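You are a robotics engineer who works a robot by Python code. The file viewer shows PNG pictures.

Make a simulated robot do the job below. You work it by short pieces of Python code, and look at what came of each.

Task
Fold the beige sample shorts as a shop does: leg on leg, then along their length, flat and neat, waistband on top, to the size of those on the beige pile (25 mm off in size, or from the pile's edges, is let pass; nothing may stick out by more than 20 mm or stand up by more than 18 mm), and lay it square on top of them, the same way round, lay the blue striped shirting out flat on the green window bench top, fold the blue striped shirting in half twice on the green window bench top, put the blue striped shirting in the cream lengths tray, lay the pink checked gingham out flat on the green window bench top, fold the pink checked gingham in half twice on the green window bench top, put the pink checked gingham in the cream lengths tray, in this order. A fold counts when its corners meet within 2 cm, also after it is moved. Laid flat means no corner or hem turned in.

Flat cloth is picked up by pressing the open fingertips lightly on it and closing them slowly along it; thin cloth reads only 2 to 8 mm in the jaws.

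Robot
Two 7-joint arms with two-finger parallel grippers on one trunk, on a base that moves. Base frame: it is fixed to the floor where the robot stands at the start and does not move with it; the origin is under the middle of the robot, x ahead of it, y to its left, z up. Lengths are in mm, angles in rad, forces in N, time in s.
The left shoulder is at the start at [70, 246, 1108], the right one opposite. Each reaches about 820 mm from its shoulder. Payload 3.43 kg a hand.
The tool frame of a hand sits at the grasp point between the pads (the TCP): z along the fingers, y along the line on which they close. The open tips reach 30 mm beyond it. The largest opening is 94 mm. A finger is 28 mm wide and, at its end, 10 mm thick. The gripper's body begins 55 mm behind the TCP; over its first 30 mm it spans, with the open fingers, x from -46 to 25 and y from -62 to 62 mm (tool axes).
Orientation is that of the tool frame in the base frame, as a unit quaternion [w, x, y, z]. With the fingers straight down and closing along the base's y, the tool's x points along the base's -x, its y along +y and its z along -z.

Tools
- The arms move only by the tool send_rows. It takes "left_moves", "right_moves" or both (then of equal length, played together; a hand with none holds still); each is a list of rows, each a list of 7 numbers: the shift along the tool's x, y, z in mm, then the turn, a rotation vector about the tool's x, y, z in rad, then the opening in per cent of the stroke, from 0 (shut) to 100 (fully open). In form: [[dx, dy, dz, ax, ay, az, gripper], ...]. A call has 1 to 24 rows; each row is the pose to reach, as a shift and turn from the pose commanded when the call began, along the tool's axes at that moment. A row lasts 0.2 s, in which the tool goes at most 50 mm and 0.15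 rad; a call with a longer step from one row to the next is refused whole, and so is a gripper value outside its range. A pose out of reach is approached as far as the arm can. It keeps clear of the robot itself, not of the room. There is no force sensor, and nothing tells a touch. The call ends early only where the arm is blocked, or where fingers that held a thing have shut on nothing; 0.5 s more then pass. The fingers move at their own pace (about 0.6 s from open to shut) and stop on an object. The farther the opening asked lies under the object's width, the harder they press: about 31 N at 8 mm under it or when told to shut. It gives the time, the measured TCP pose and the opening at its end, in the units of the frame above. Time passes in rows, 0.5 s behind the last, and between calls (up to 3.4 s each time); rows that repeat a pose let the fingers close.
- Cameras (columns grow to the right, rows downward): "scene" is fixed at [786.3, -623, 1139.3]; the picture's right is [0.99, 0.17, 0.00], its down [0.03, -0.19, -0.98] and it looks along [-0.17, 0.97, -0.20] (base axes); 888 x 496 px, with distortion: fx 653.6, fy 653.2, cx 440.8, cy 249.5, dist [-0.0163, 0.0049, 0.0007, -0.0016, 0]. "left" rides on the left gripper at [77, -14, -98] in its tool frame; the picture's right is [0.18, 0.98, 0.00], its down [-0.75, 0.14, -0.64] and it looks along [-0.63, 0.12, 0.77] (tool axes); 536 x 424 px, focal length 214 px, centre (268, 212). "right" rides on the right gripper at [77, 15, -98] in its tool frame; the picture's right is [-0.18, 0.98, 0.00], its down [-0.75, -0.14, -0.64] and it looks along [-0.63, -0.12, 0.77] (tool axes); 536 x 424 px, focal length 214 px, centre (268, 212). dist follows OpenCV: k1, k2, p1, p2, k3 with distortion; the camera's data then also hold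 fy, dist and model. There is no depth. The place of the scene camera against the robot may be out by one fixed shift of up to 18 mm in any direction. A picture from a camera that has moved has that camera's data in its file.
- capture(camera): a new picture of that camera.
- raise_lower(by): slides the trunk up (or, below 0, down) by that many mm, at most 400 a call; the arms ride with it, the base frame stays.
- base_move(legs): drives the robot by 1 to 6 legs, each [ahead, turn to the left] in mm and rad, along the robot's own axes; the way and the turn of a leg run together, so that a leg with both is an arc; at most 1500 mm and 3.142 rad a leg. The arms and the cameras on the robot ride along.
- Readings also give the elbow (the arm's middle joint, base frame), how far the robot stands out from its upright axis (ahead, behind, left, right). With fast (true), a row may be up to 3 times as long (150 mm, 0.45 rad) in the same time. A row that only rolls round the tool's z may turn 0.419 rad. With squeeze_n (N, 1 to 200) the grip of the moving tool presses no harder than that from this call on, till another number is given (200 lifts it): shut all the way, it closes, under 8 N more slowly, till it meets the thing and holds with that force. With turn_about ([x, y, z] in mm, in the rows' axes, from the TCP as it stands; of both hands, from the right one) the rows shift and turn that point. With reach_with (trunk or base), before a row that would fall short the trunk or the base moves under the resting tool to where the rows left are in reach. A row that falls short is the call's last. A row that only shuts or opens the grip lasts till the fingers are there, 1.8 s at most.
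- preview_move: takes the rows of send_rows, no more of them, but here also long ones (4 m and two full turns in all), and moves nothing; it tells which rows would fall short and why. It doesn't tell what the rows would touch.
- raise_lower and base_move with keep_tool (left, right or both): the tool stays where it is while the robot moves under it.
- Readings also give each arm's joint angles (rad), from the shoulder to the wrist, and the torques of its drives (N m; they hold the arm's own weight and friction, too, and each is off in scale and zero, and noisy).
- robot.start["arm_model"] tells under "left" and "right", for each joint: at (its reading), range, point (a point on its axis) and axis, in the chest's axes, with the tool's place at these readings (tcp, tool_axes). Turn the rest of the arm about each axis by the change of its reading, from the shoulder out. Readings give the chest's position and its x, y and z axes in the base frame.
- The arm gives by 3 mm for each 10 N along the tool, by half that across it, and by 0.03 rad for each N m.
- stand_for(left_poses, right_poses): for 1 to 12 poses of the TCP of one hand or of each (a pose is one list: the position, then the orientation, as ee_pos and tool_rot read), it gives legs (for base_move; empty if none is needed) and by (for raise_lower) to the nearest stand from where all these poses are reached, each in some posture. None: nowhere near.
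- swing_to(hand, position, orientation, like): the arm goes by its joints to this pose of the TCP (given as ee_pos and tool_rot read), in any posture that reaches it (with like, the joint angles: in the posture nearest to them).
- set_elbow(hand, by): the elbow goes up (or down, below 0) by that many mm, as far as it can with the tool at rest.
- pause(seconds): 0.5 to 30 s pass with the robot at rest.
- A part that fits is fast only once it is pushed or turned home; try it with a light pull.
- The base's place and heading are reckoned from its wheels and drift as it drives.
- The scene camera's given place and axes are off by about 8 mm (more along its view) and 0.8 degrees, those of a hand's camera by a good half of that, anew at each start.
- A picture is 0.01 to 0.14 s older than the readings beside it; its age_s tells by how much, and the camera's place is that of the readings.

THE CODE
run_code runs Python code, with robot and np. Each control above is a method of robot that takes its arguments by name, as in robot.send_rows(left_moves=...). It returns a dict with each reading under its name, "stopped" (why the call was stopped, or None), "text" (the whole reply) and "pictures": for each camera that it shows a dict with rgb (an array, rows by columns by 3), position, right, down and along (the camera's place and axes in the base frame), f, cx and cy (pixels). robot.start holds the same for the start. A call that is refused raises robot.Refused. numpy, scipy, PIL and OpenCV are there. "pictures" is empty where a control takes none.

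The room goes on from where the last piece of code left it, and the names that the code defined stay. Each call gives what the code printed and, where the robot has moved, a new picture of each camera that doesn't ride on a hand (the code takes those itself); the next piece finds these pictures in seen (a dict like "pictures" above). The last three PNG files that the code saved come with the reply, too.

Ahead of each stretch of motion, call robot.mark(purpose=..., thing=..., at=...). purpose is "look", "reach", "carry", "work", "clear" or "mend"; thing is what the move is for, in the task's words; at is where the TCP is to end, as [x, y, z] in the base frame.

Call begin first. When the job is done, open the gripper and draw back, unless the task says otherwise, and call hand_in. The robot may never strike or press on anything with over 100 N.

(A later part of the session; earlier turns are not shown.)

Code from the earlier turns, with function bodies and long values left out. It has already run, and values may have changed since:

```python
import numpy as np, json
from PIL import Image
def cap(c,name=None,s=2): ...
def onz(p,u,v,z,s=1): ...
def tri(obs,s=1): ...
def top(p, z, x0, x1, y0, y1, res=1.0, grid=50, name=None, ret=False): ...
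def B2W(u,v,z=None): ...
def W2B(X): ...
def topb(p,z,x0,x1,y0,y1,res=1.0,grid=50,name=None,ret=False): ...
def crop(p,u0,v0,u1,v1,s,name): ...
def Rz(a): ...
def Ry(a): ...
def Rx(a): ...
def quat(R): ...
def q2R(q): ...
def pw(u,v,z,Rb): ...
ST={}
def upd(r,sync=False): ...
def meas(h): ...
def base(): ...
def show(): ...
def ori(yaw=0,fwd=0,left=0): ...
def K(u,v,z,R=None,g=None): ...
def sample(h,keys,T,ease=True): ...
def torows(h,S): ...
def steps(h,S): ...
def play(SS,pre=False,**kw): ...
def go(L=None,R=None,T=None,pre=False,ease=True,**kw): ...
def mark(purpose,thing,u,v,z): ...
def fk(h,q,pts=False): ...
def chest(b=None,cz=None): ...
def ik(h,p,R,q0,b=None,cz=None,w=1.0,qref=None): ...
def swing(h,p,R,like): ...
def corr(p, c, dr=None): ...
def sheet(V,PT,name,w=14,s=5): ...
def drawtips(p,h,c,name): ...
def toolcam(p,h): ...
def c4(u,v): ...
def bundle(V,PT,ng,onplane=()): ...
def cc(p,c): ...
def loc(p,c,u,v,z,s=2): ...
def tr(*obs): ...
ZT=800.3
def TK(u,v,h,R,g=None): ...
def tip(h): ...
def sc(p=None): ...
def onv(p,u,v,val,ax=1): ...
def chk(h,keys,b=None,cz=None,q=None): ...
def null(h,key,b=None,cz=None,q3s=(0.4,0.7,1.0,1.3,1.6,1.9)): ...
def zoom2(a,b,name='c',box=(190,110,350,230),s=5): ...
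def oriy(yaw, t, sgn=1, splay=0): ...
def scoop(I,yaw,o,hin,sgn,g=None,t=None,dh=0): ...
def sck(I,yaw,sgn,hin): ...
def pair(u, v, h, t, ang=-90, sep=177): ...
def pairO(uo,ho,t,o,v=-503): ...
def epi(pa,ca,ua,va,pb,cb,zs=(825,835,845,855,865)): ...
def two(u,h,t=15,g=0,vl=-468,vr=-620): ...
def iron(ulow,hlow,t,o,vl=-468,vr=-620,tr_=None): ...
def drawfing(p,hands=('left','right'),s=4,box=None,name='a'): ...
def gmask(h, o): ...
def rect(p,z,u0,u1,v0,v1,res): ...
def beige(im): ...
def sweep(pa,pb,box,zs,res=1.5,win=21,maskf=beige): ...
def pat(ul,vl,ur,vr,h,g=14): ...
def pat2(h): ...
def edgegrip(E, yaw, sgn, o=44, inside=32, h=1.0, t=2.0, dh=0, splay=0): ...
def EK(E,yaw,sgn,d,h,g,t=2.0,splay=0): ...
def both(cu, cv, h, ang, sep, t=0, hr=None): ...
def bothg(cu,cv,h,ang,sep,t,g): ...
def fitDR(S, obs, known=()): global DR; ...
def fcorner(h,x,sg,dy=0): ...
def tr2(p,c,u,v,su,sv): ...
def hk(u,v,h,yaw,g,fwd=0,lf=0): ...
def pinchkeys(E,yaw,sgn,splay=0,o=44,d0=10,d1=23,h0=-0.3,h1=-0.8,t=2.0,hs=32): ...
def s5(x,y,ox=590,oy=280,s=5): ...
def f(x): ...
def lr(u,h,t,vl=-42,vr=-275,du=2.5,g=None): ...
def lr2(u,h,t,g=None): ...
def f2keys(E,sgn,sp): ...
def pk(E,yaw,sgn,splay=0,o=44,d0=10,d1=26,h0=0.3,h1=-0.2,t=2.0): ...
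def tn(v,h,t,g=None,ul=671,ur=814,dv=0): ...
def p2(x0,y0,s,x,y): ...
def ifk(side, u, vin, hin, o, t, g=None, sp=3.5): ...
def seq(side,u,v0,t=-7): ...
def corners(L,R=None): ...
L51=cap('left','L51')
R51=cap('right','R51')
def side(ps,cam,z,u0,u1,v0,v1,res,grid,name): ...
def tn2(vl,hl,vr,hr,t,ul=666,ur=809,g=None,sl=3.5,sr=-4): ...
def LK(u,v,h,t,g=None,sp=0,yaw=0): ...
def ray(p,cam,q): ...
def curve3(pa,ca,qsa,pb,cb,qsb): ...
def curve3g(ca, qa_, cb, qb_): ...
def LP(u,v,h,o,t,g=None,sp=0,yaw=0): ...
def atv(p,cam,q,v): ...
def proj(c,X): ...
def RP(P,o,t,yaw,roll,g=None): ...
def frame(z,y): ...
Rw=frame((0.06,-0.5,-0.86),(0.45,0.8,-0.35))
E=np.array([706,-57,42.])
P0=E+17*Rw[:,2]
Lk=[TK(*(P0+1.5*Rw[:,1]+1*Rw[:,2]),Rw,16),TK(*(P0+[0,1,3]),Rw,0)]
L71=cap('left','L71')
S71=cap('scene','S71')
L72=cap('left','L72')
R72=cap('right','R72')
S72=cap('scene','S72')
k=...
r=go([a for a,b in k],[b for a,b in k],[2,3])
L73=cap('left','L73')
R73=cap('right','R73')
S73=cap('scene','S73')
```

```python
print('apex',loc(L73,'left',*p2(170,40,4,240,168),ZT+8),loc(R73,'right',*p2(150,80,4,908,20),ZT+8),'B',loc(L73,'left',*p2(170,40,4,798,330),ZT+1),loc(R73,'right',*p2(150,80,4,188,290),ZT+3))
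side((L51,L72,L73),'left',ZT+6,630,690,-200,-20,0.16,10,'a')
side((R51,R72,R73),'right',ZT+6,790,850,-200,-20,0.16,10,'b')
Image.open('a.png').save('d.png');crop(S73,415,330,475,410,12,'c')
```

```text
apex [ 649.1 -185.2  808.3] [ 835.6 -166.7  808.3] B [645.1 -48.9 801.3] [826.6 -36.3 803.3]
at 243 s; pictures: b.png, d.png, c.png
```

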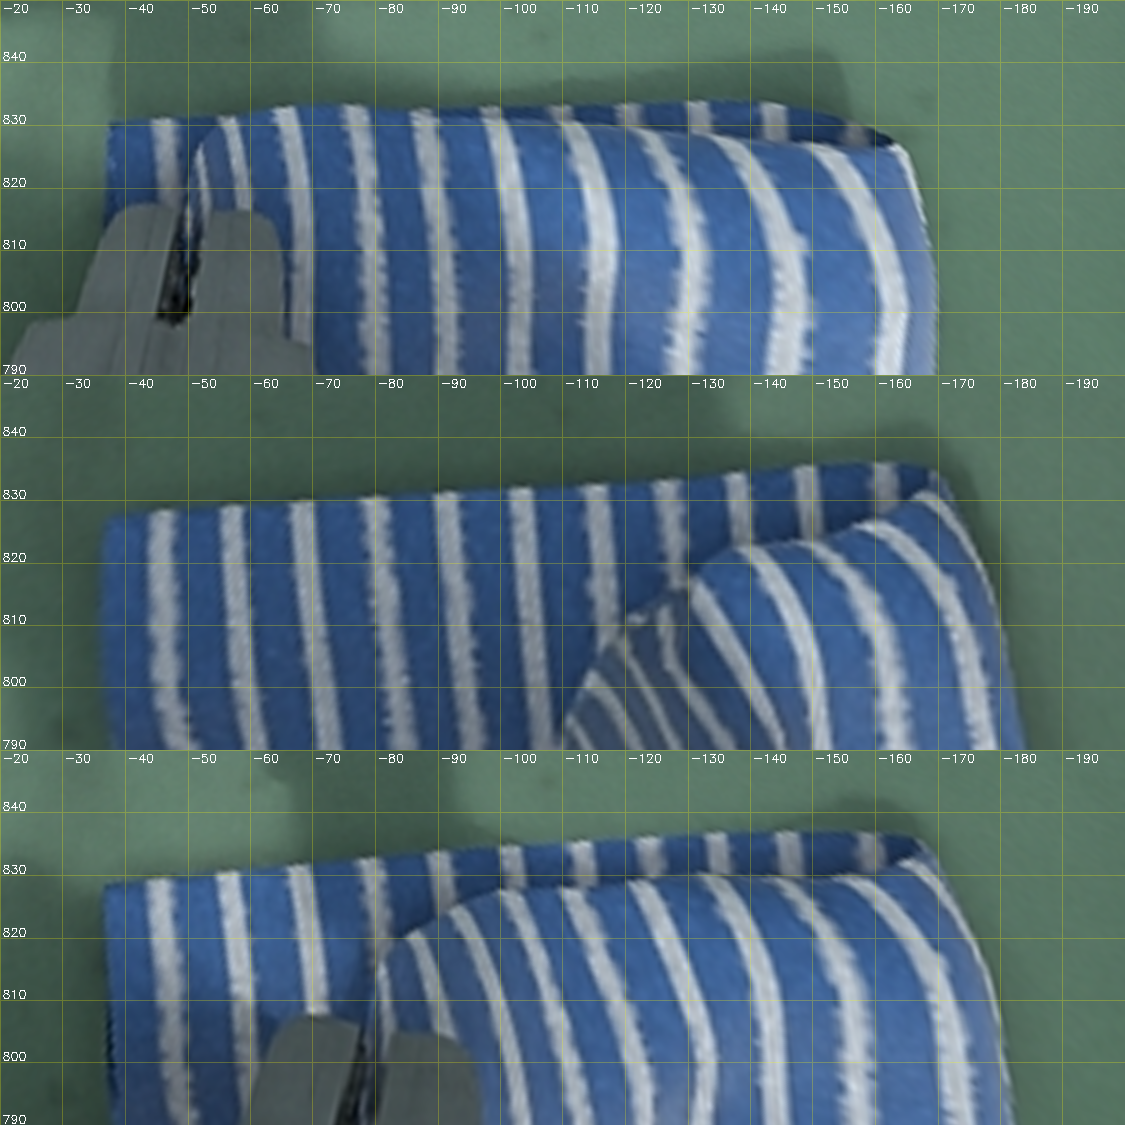

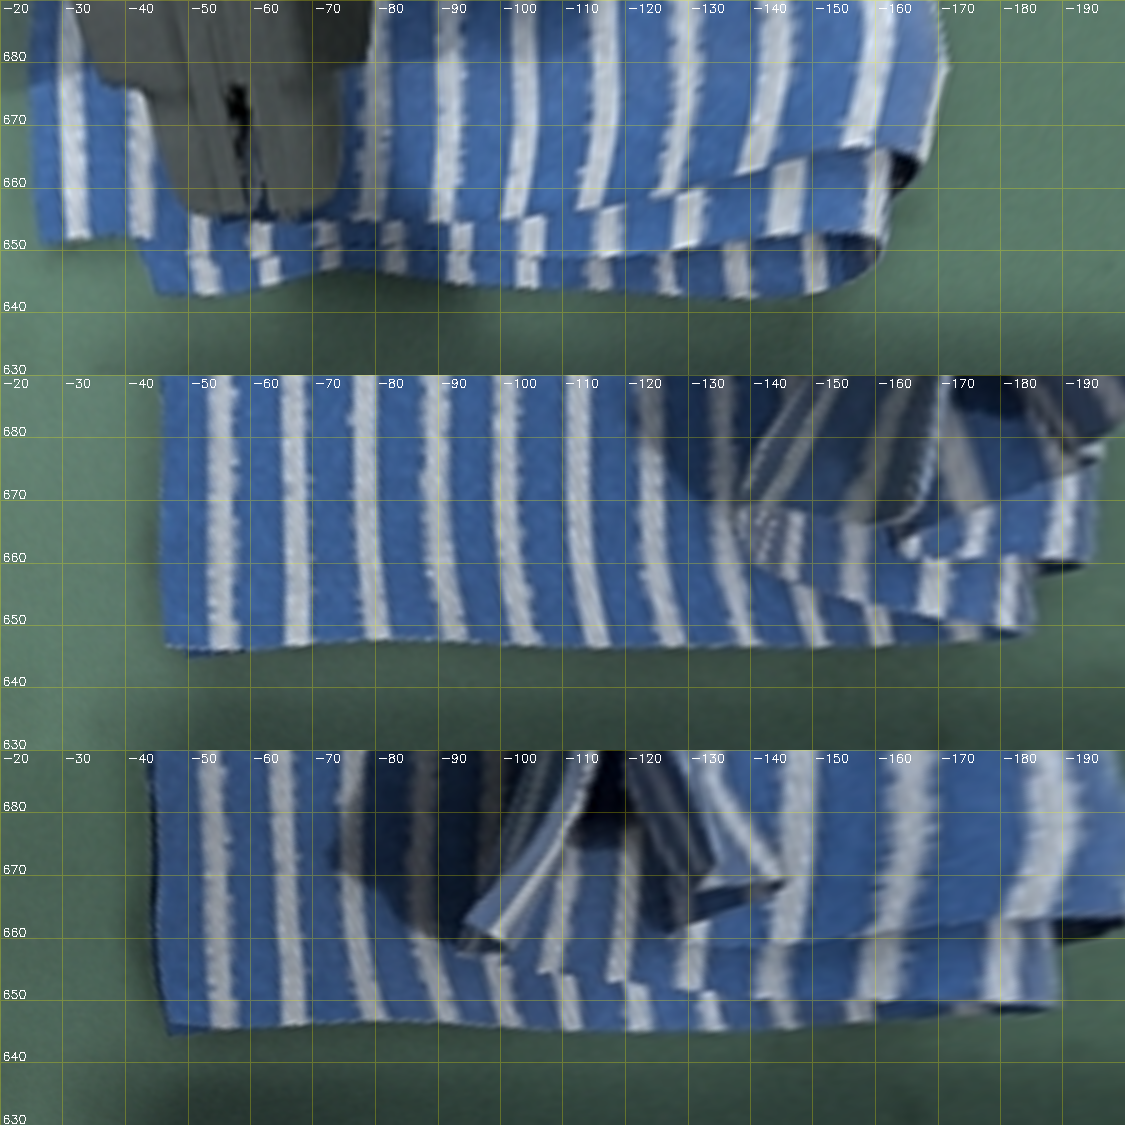

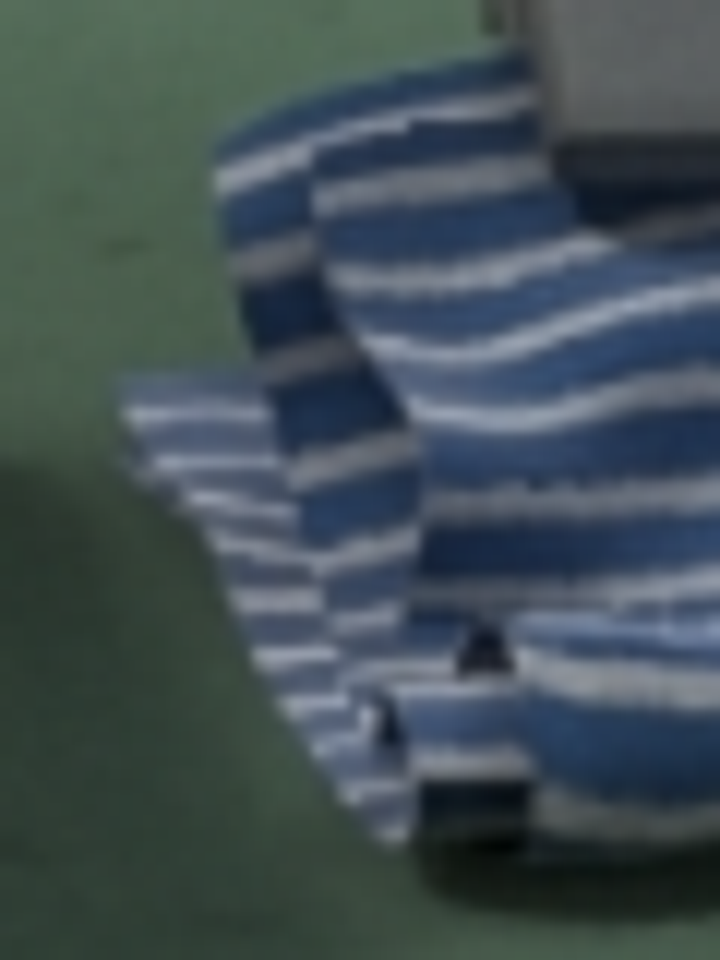

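```python
Lk=[TK(699,-74,25,oriy(2,-52,1,-6)),TK(698,-68,16,oriy(2,-54,1,-6)),
    LP(698,-64,16,18,-55,sp=-6,yaw=2),LP(697,-36,19,26,-55,sp=-4,yaw=2),LP(690,-14,44,30,-42,sp=0,yaw=0)]
Rk=[TK(816,-65,24,oriy(0,-14,-1,-9)),TK(816,-57,12,oriy(0,-13,-1,-9)),
    ifk('R',816,-57,13,20,-9,sp=9),ifk('R',816,-53,20,32,-4,sp=9),ifk('R',820,-62,55,32,0,sp=8)]
T=[2,2,2,3,3]
r=go(Lk,Rk,T,pre=True);print(r['text'][:300]);assert 'short' not in r['text']
mark('work','blue striped shirting',698,-45,ZT+34)
r=go(Lk,Rk,T)
L74=cap('left','L74'); R74=cap('right','R74'); S74=cap('scene','S74')
crop(S74,400,290,610,410,5,'c');crop(L74,130,40,410,280,4,'a');crop(R74,150,80,410,280,4,'b')
```

```text
rows 12 {'left': [13.962, 0.1], 'right': [16.302, 0.039]}
every row is in reach
every row is in reach
rows 12 {'left': [13.962, 0.1], 'right': [16.302, 0.039]}
t 246.0 stopped None base [ 3.465e+02 -1.563e+02 -3.000e-01] chest z 1103.0
left [690.7  -4.5 876.8] err [0.7 0.6 0.2] rot err [0.  0.1 0.1] open 28.9 q [1.73, 1.44, 1.1, 2.38, -0.98, -0.92, 0.92] elbow [ 481.  372. 1100.]
right [823.6 -45.1 885.1] err [-0.6  0.9  0.1] rot err [-0.3 -0.2  0.1] open 32.4 q [1.82, -0.18, 1.12, 1.08, -0.51, -1.6, -1.57] elbow [ 689. -326. 1159.]
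at 246 s; pictures: scene, c.png, a.png, b.png
```

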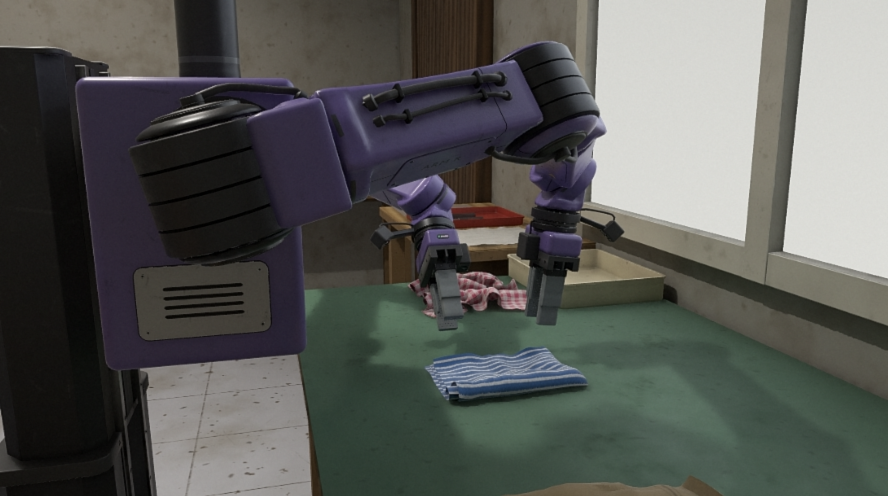

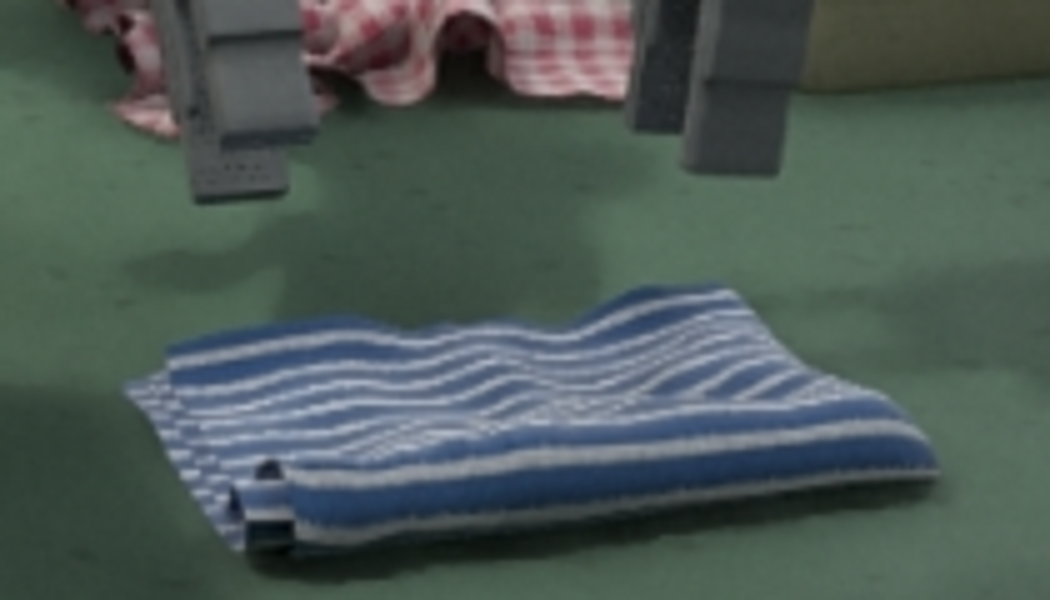

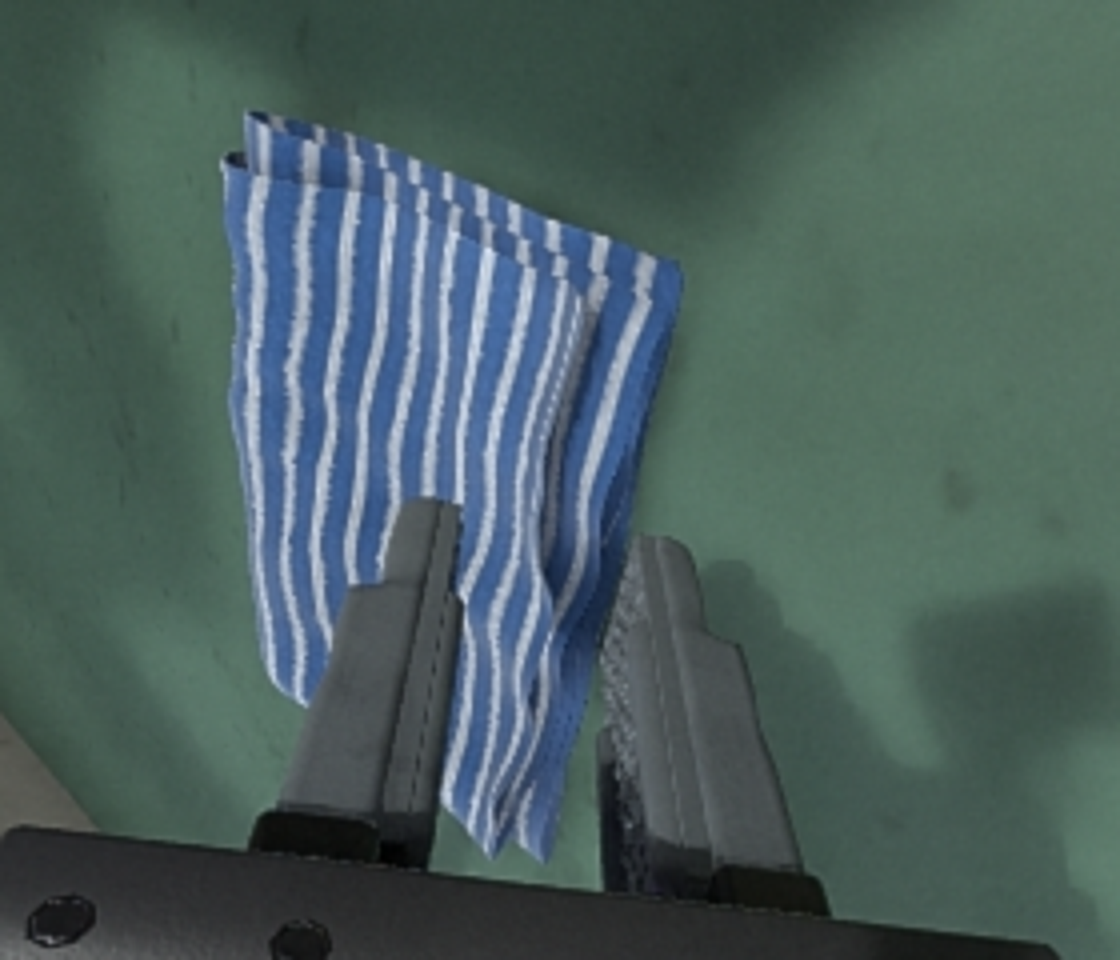

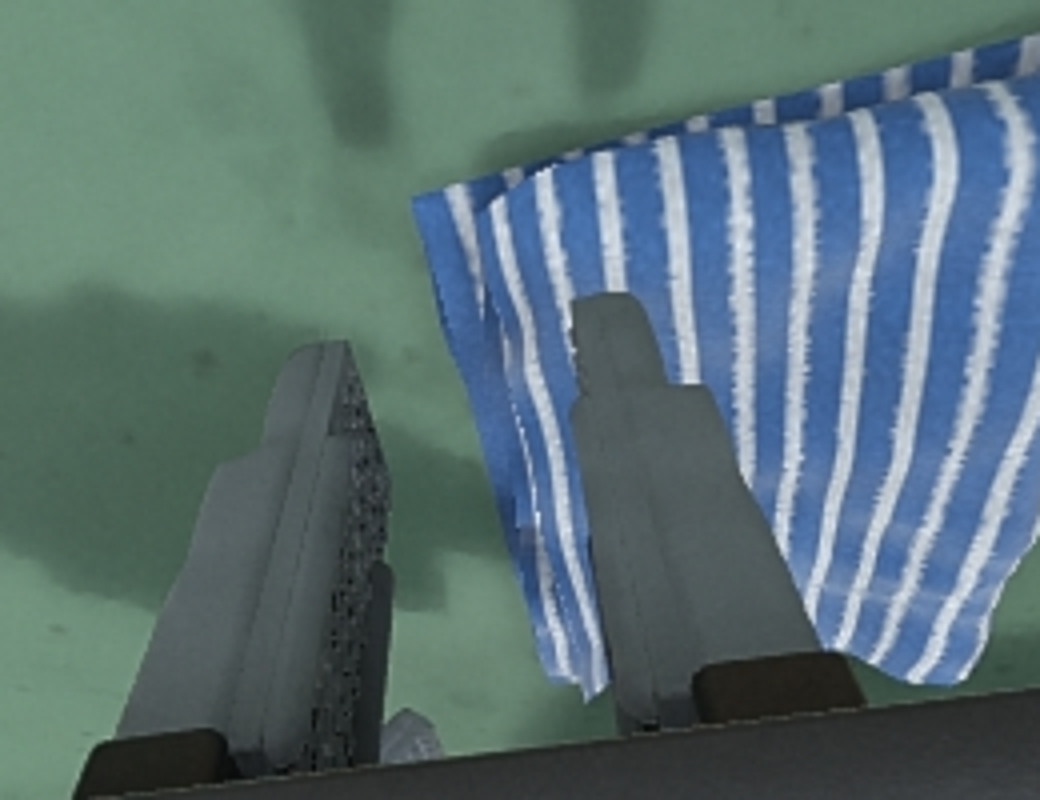

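```python
print('B',loc(L74,'left',*p2(130,40,4,683,263),ZT+2),'A',loc(L74,'left',*p2(130,40,4,678,310),ZT+4))
print('C',tr((L74,'left',*p2(130,40,4,583,300)),(R74,'right',*p2(150,80,4,587,700))),tr2(L74,'left',*p2(130,40,4,583,300),400+168/5-.5,290+346/5-.5))
print('far low',loc(R74,'right',*p2(150,80,4,413,198),ZT+2),'far top',tr((L74,'left',*p2(130,40,4,492,855)),(R74,'right',*p2(150,80,4,480,215))))
topb(cc(R74,'right'),ZT+6,620,860,-200,-10,0.25,20,'a');topb(cc(L74,'left'),ZT+6,620,860,-200,-10,0.25,20,'b');crop(L74,250,90,320,150,14,'c')
```

```text
B [645.  -45.3 802.3] A [652.8 -42.4 804.3]
C (array([655. , -55.4, 816.1]), [1.6, 1.6]) (array([653.3, -56.2, 816.9]), [1.1, 1.1])
far low [827.  -35.7 802.3] far top (array([826.2, -49.4, 813.3]), [1.2, 1.2])
at 246 s; pictures: a.png, b.png, c.png
```

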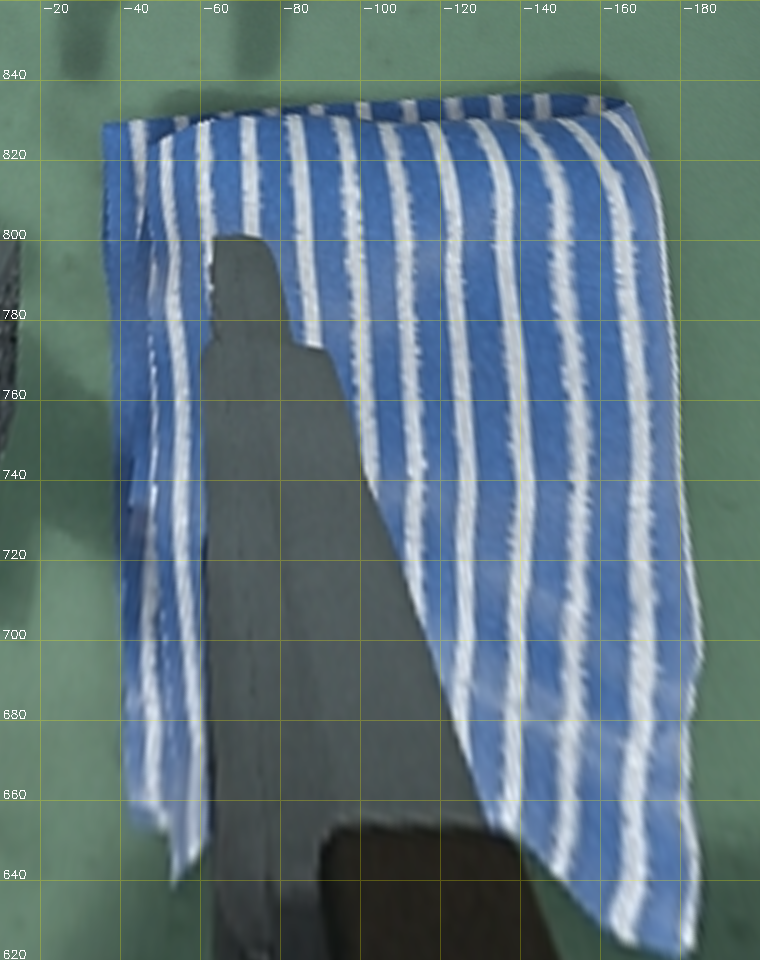

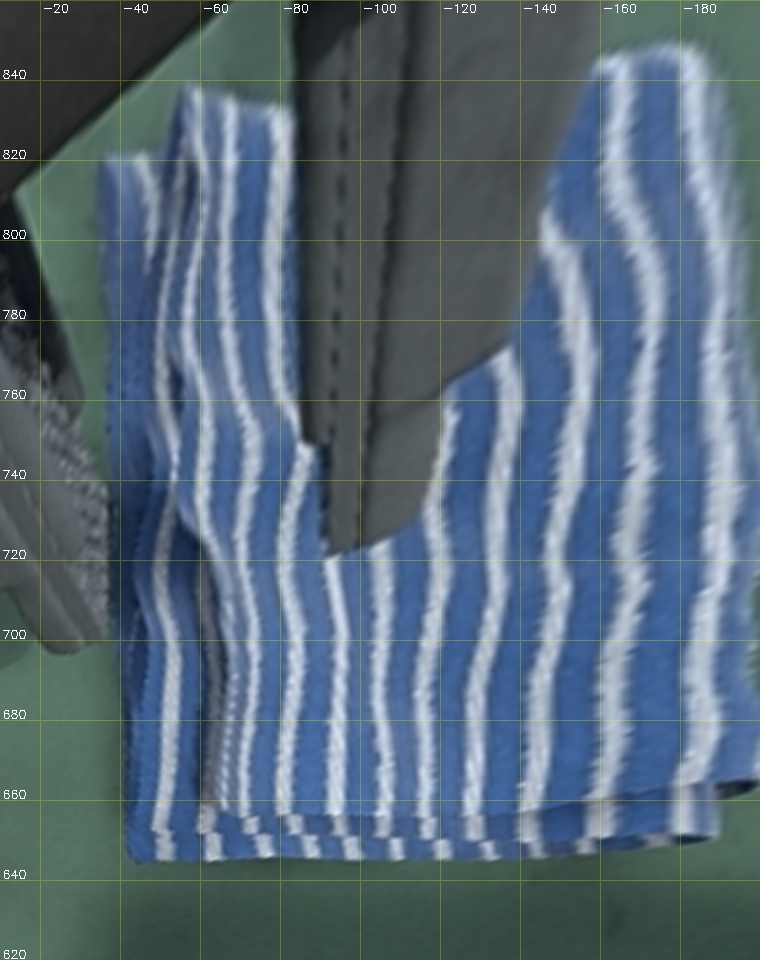

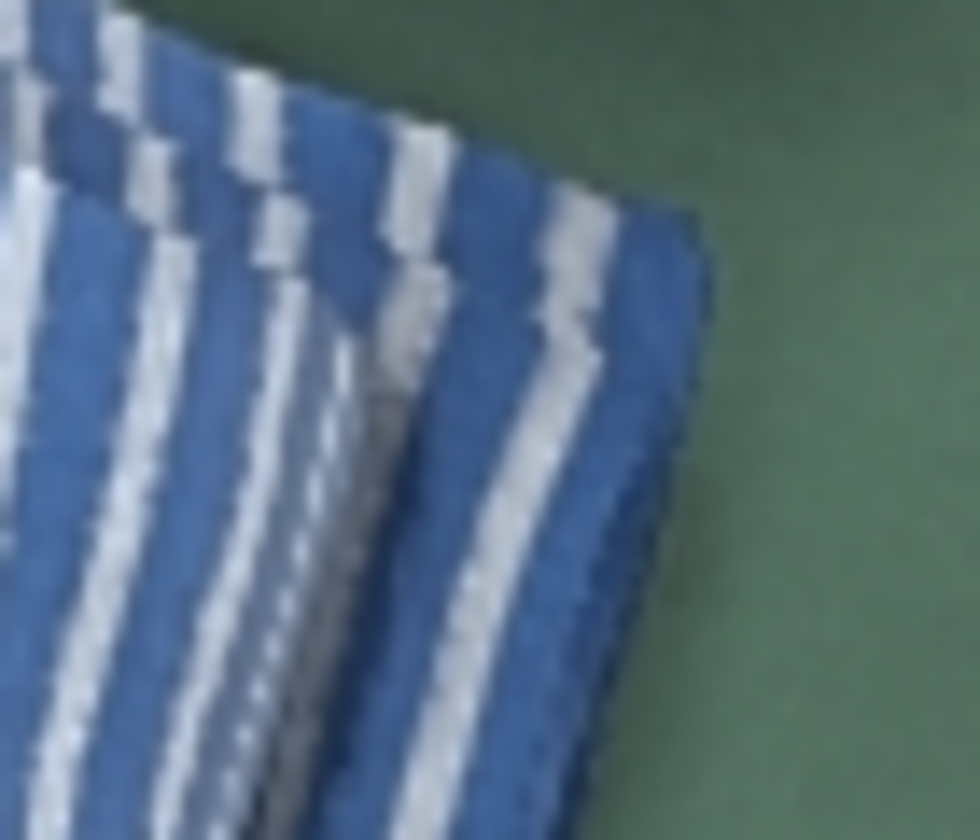

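```python
def two(vl,vr,h,t=0,g=0,ul=668,ur=813,sl=1.5,sr=-4.5): return TK(ul,vl,h,oriy(0,t,1,sl),g),TK(ur,vr,h,oriy(0,t,-1,sr),g)
k=[two(-80,-74,34,-6),two(-76,-70,17,-2),two(-61,-55,9.5,0),two(-59,-53,2.5,0),two(-58,-52,2.5,0),two(-57,-51,16,0),two(-50,-55,45,0,g=10)]
Lk=[a for a,b in k];Rk=[b for a,b in k];T=[6,2,2,2,1,2,2]
r=go(Lk,Rk,T,pre=True);print(r['text'][:300]);assert 'short' not in r['text']
mark('work','blue striped shirting',668,-58,ZT+33)
r=go(Lk,Rk,T)
L75=cap('left','L75'); R75=cap('right','R75'); S75=cap('scene','S75')
crop(S75,400,290,610,410,5,'c');crop(L75,130,80,370,260,4.5,'a');crop(R75,170,80,410,260,4.5,'b')
```

```text
rows 17 {'left': [17.171, 0.128], 'right': [15.458, 0.036]}
every row is in reach
every row is in reach
rows 17 {'left': [17.171, 0.128], 'right': [15.458, 0.036]}
t 250.1 stopped None base [ 3.465e+02 -1.563e+02 -3.000e-01] chest z 1103.6
left [667.5 -49.5 875.4] err [0.3 0.5 0.1] rot err [-0.2  0.   0.3] open 9.7 q [1.97, 0.75, 1.08, 2.4, -1.14, -1.44, 2.0] elbow [ 634.  266. 1180.]
right [815.4 -54.9 875. ] err [ 0.   0.1 -0.2] rot err [-0.1 -0.1 -0.1] open 10.3 q [1.86, -0.13, 1.09, 1.23, -0.6, -1.47, -1.54] elbow [ 690. -341. 1171.]
Traceback (most recent call last):
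  File "code142", line 8, in <module>
    crop(S75,400,290,610,410,5,'c');crop(L75,130,80,370,260,4.5,'a');crop(R75,170,80,410,260,4.5,'b')
                                    ~~~~^^^^^^^^^^^^^^^^^^^^^^^^^^^^
  File "code5", line 5, in crop
    im=Image.fromarray(p['rgb']).crop((u0,v0,u1,v1));im.resize((im.width*s,im.height*s),Image.BICUBIC).save(name+'.png')
                                                     ~~~~~~~~~^^^^^^^^^^^^^^^^^^^^^^^^^^^^^^^^^^^^^^^^
TypeError: 'float' object cannot be interpreted as an integer
at 250 s; pictures: scene, R75.png, S75.png, c.png
```

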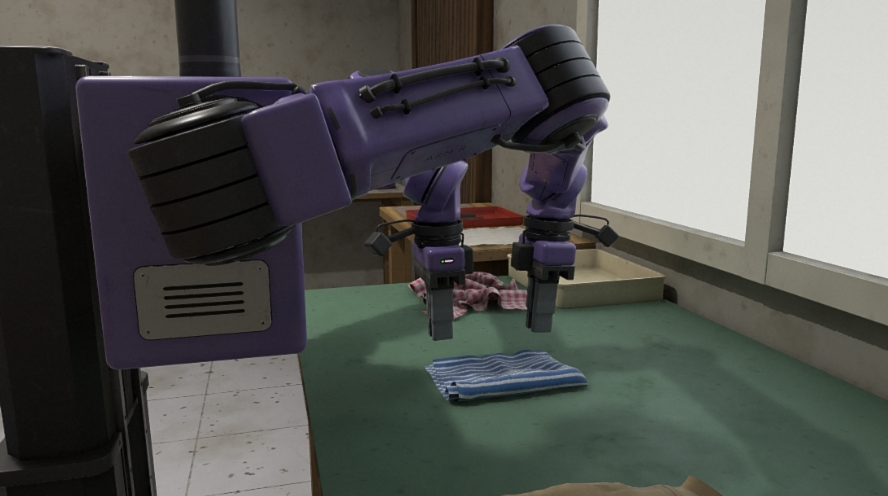

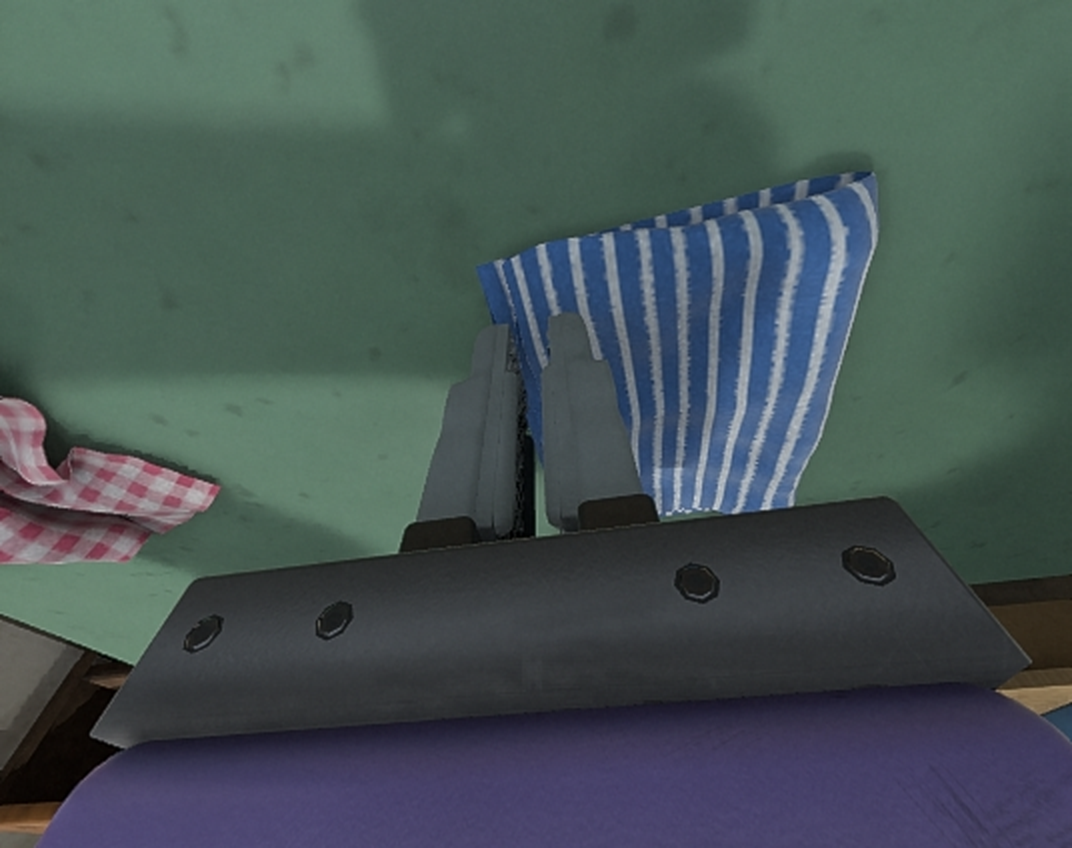

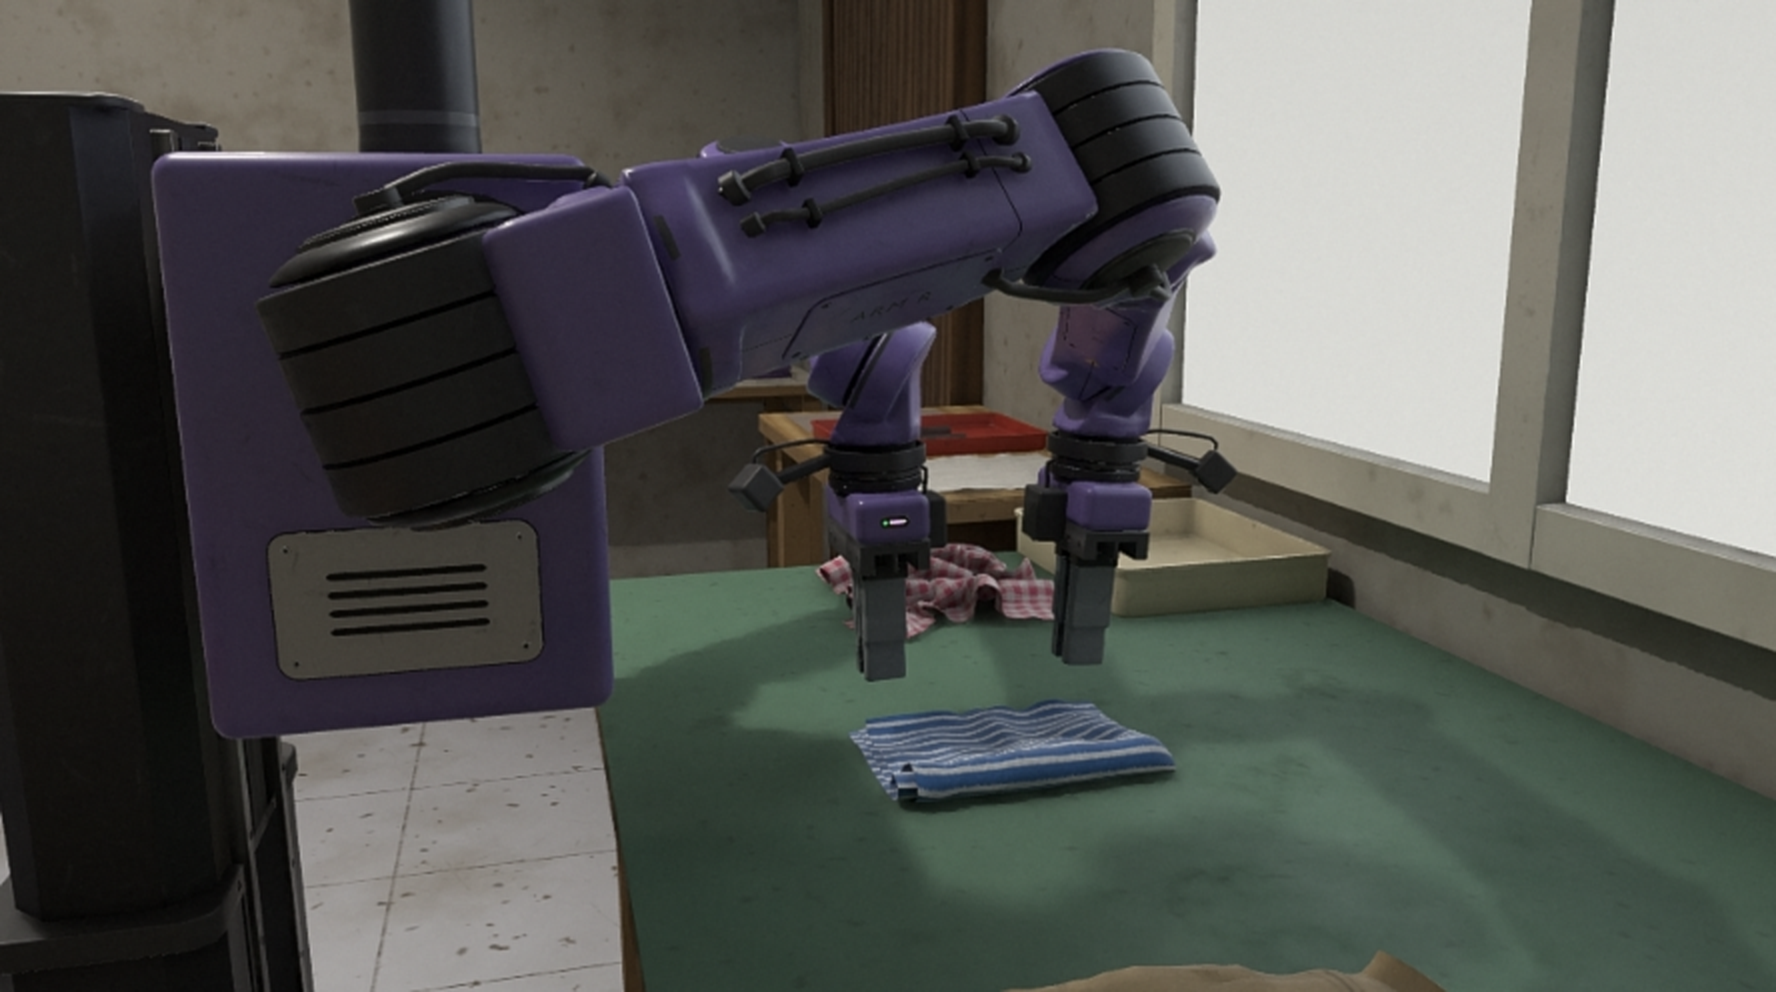

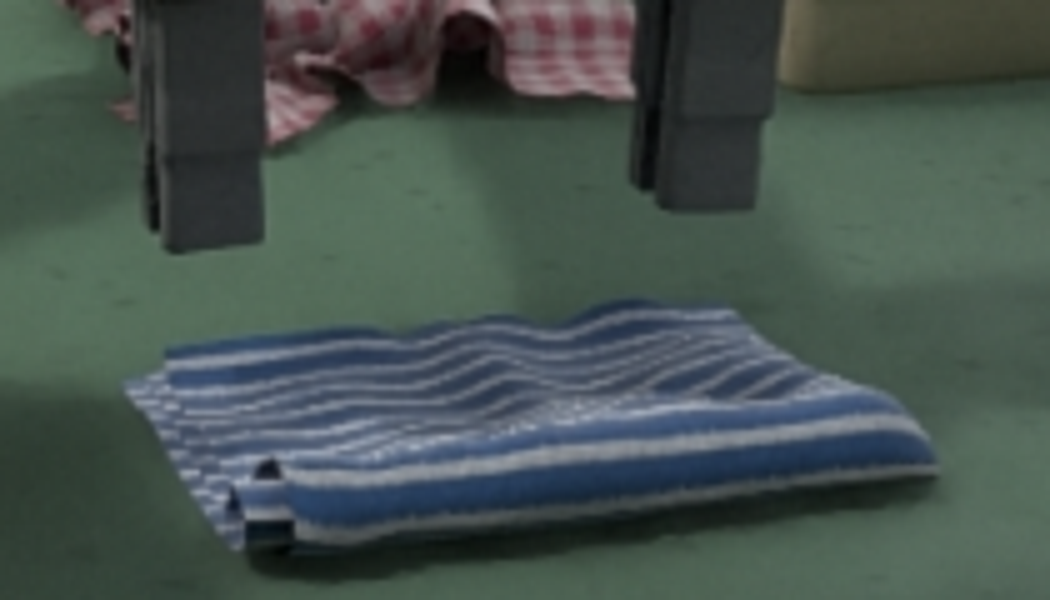

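```python
crop(L75,220,110,320,190,11,'a');crop(S75,415,340,465,385,20,'c');crop(S74,415,340,465,385,20,'b')
```

```text
at 250 s; pictures: a.png, c.png, b.png
```

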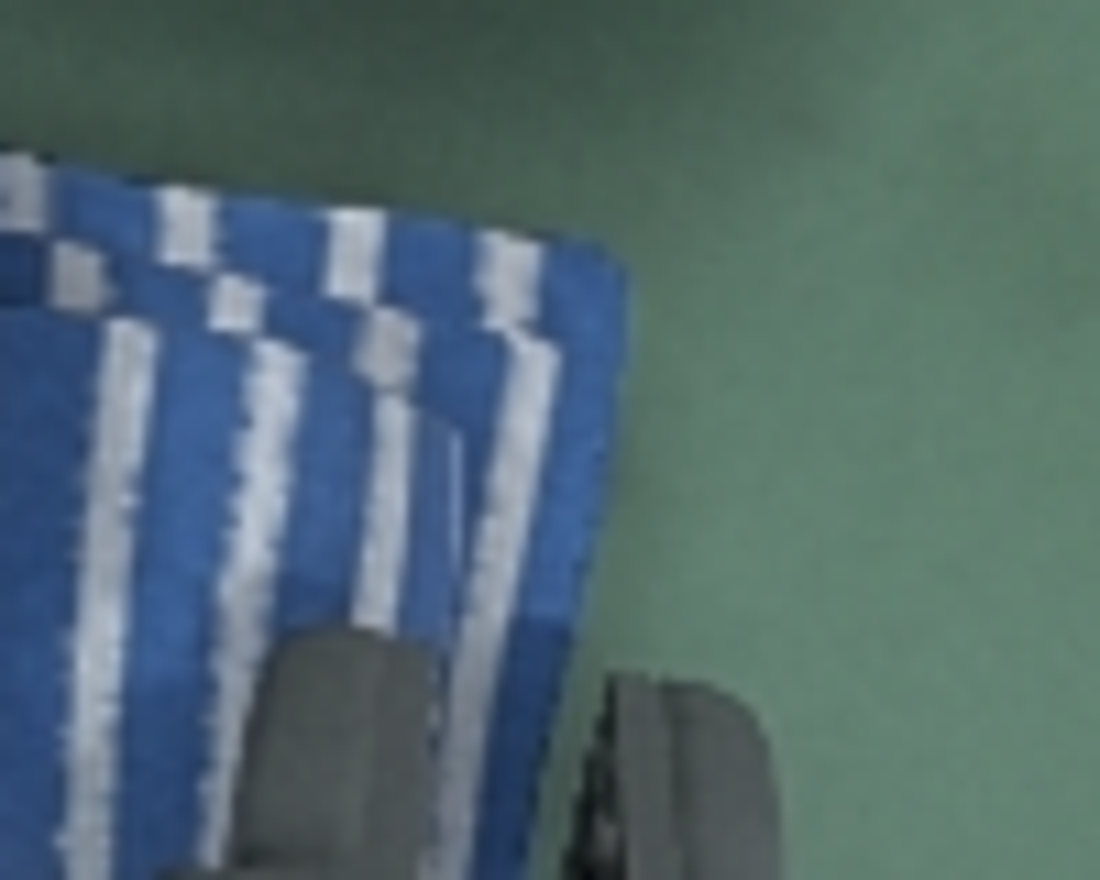

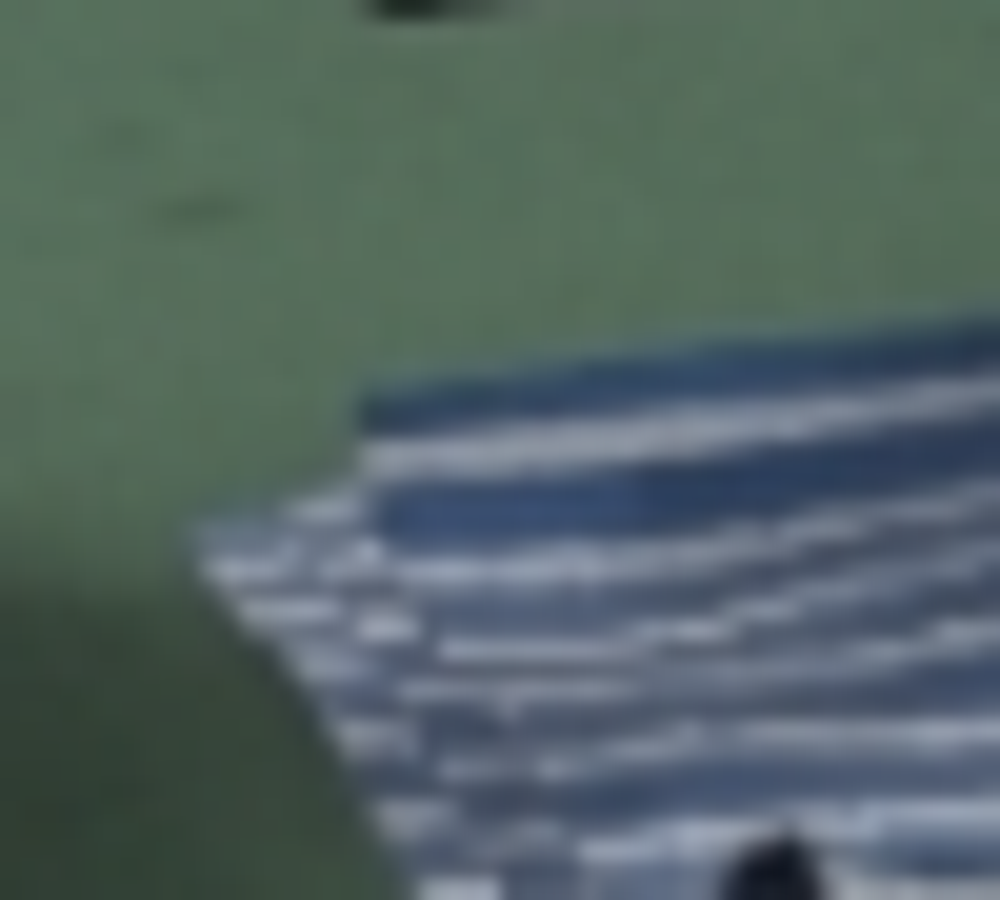

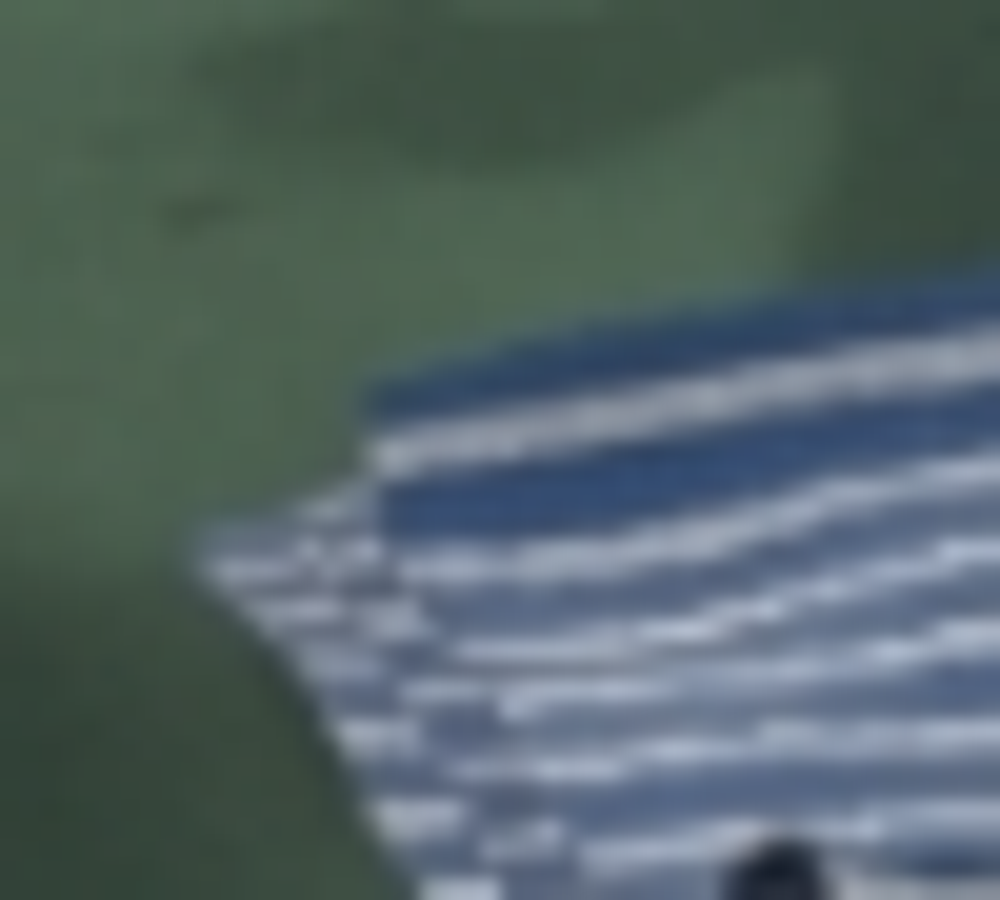

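```python
def tri2(p,cam,q,s): return tr2(p,cam,*q,s[0]-.5,s[1]-.5)
print('C',tri2(L75,'left',p2(220,110,11,466,455),(415+360/20,340+395/20)),tr((L75,'left',*p2(220,110,11,466,455)),(L74,'left',*p2(250,90,14,365,375))))
print('B1',loc(L75,'left',*p2(220,110,11,603,245),ZT+1),'B2',tr((L75,'left',*p2(220,110,11,632,268)),(L74,'left',*p2(250,90,14,715,255))),tri2(L75,'left',p2(220,110,11,632,268),(415+185/20,340+525/20)))
print('A',[loc(L75,'left',*p2(220,110,11,622,350),ZT+h).tolist() for h in(4,7)])
print('2nd stripe top',tri2(L75,'left',p2(220,110,11,398,395),(415+385/20,340+570/20)),'3rd',tri2(L75,'left',p2(220,110,11,282,345),(415+440/20,340+650/20)))
```

```text
C (array([653.6, -54.8, 816. ]), [2.0, 2.0]) (array([655.1, -55. , 817.9]), [0.2, 0.2])
B1 [644.7 -47.1 801.3] B2 (array([646.3, -44.7, 801.6]), [0.4, 0.4]) (array([643. , -44.8, 803.4]), [1.9, 1.9])
A [[650.9, -44.3, 804.3], [649.7, -44.7, 807.3]]
2nd stripe top (array([654.5, -60.1, 805.1]), [2.5, 2.5]) 3rd (array([655.1, -69.2, 802. ]), [1.3, 1.3])
at 250 s; pictures: none, as the robot has not moved
```

```python
def PL(u,v,h,g=0,t=0): return TK(u,v,h,oriy(0,t,1,0),g)
Lk=[PL(662,-74,22),PL(662,-61,11),PL(662,-57,2),PL(662,-55,0.5),PL(662,-54.5,1),PL(662,-54,16),PL(665,-62,44,g=20)]
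Rp=[TK(820,-80,70,oriy(0,0,-1,-4),12),TK(825,-140,100,oriy(-8,0,-1,-3),14),TK(825,-210,118,oriy(-18,0,-1,-2),16),TK(815,-300,125,oriy(-34,0,-1,0),20),TK(800,-350,125,oriy(-46,0,-1,0),20),TK(795,-365,125,oriy(-50,0,-1,0),20),TK(795,-368,125,oriy(-51,0,-1,0),20)]
T=[2,2,2,3,3,2,2]
r=go(Lk,Rp,T,pre=True);print(r['text'][:300]);assert 'short' not in r['text']
mark('work','blue striped shirting',662,-55,ZT+31)
r=go(Lk,Rp,T)
L76=cap('left','L76'); S76=cap('scene','S76')
crop(S76,400,290,610,410,5,'b');crop(L76,220,110,320,190,11,'a');crop(S76,415,340,465,385,20,'c')
```

```text
rows 16 {'left': [18.123, 0.015], 'right': [36.772, 0.098]}
every row is in reach
every row is in reach
rows 16 {'left': [18.123, 0.015], 'right': [36.772, 0.098]}
t 253.9 stopped None base [ 3.465e+02 -1.563e+02 -3.000e-01] chest z 1102.7
left [665.1 -62.3 874.4] err [ 0.1 -0.3  0.1] rot err [ 0.1 -0.1  0.1] open 20.2 q [1.97, 0.68, 1.09, 2.37, -1.1, -1.42, 2.01] elbow [ 643.  250. 1184.]
right [ 794.6 -367.9  955.4] err [-0.4  0.1  0.1] rot err [-0.1 -0.2  0.2] open 20.2 q [2.43, 0.79, 0.72, 2.02, -0.7, -1.42, -0.96] elbow [ 572. -596. 1253.]
at 254 s; pictures: scene, b.png, a.png, c.png
```

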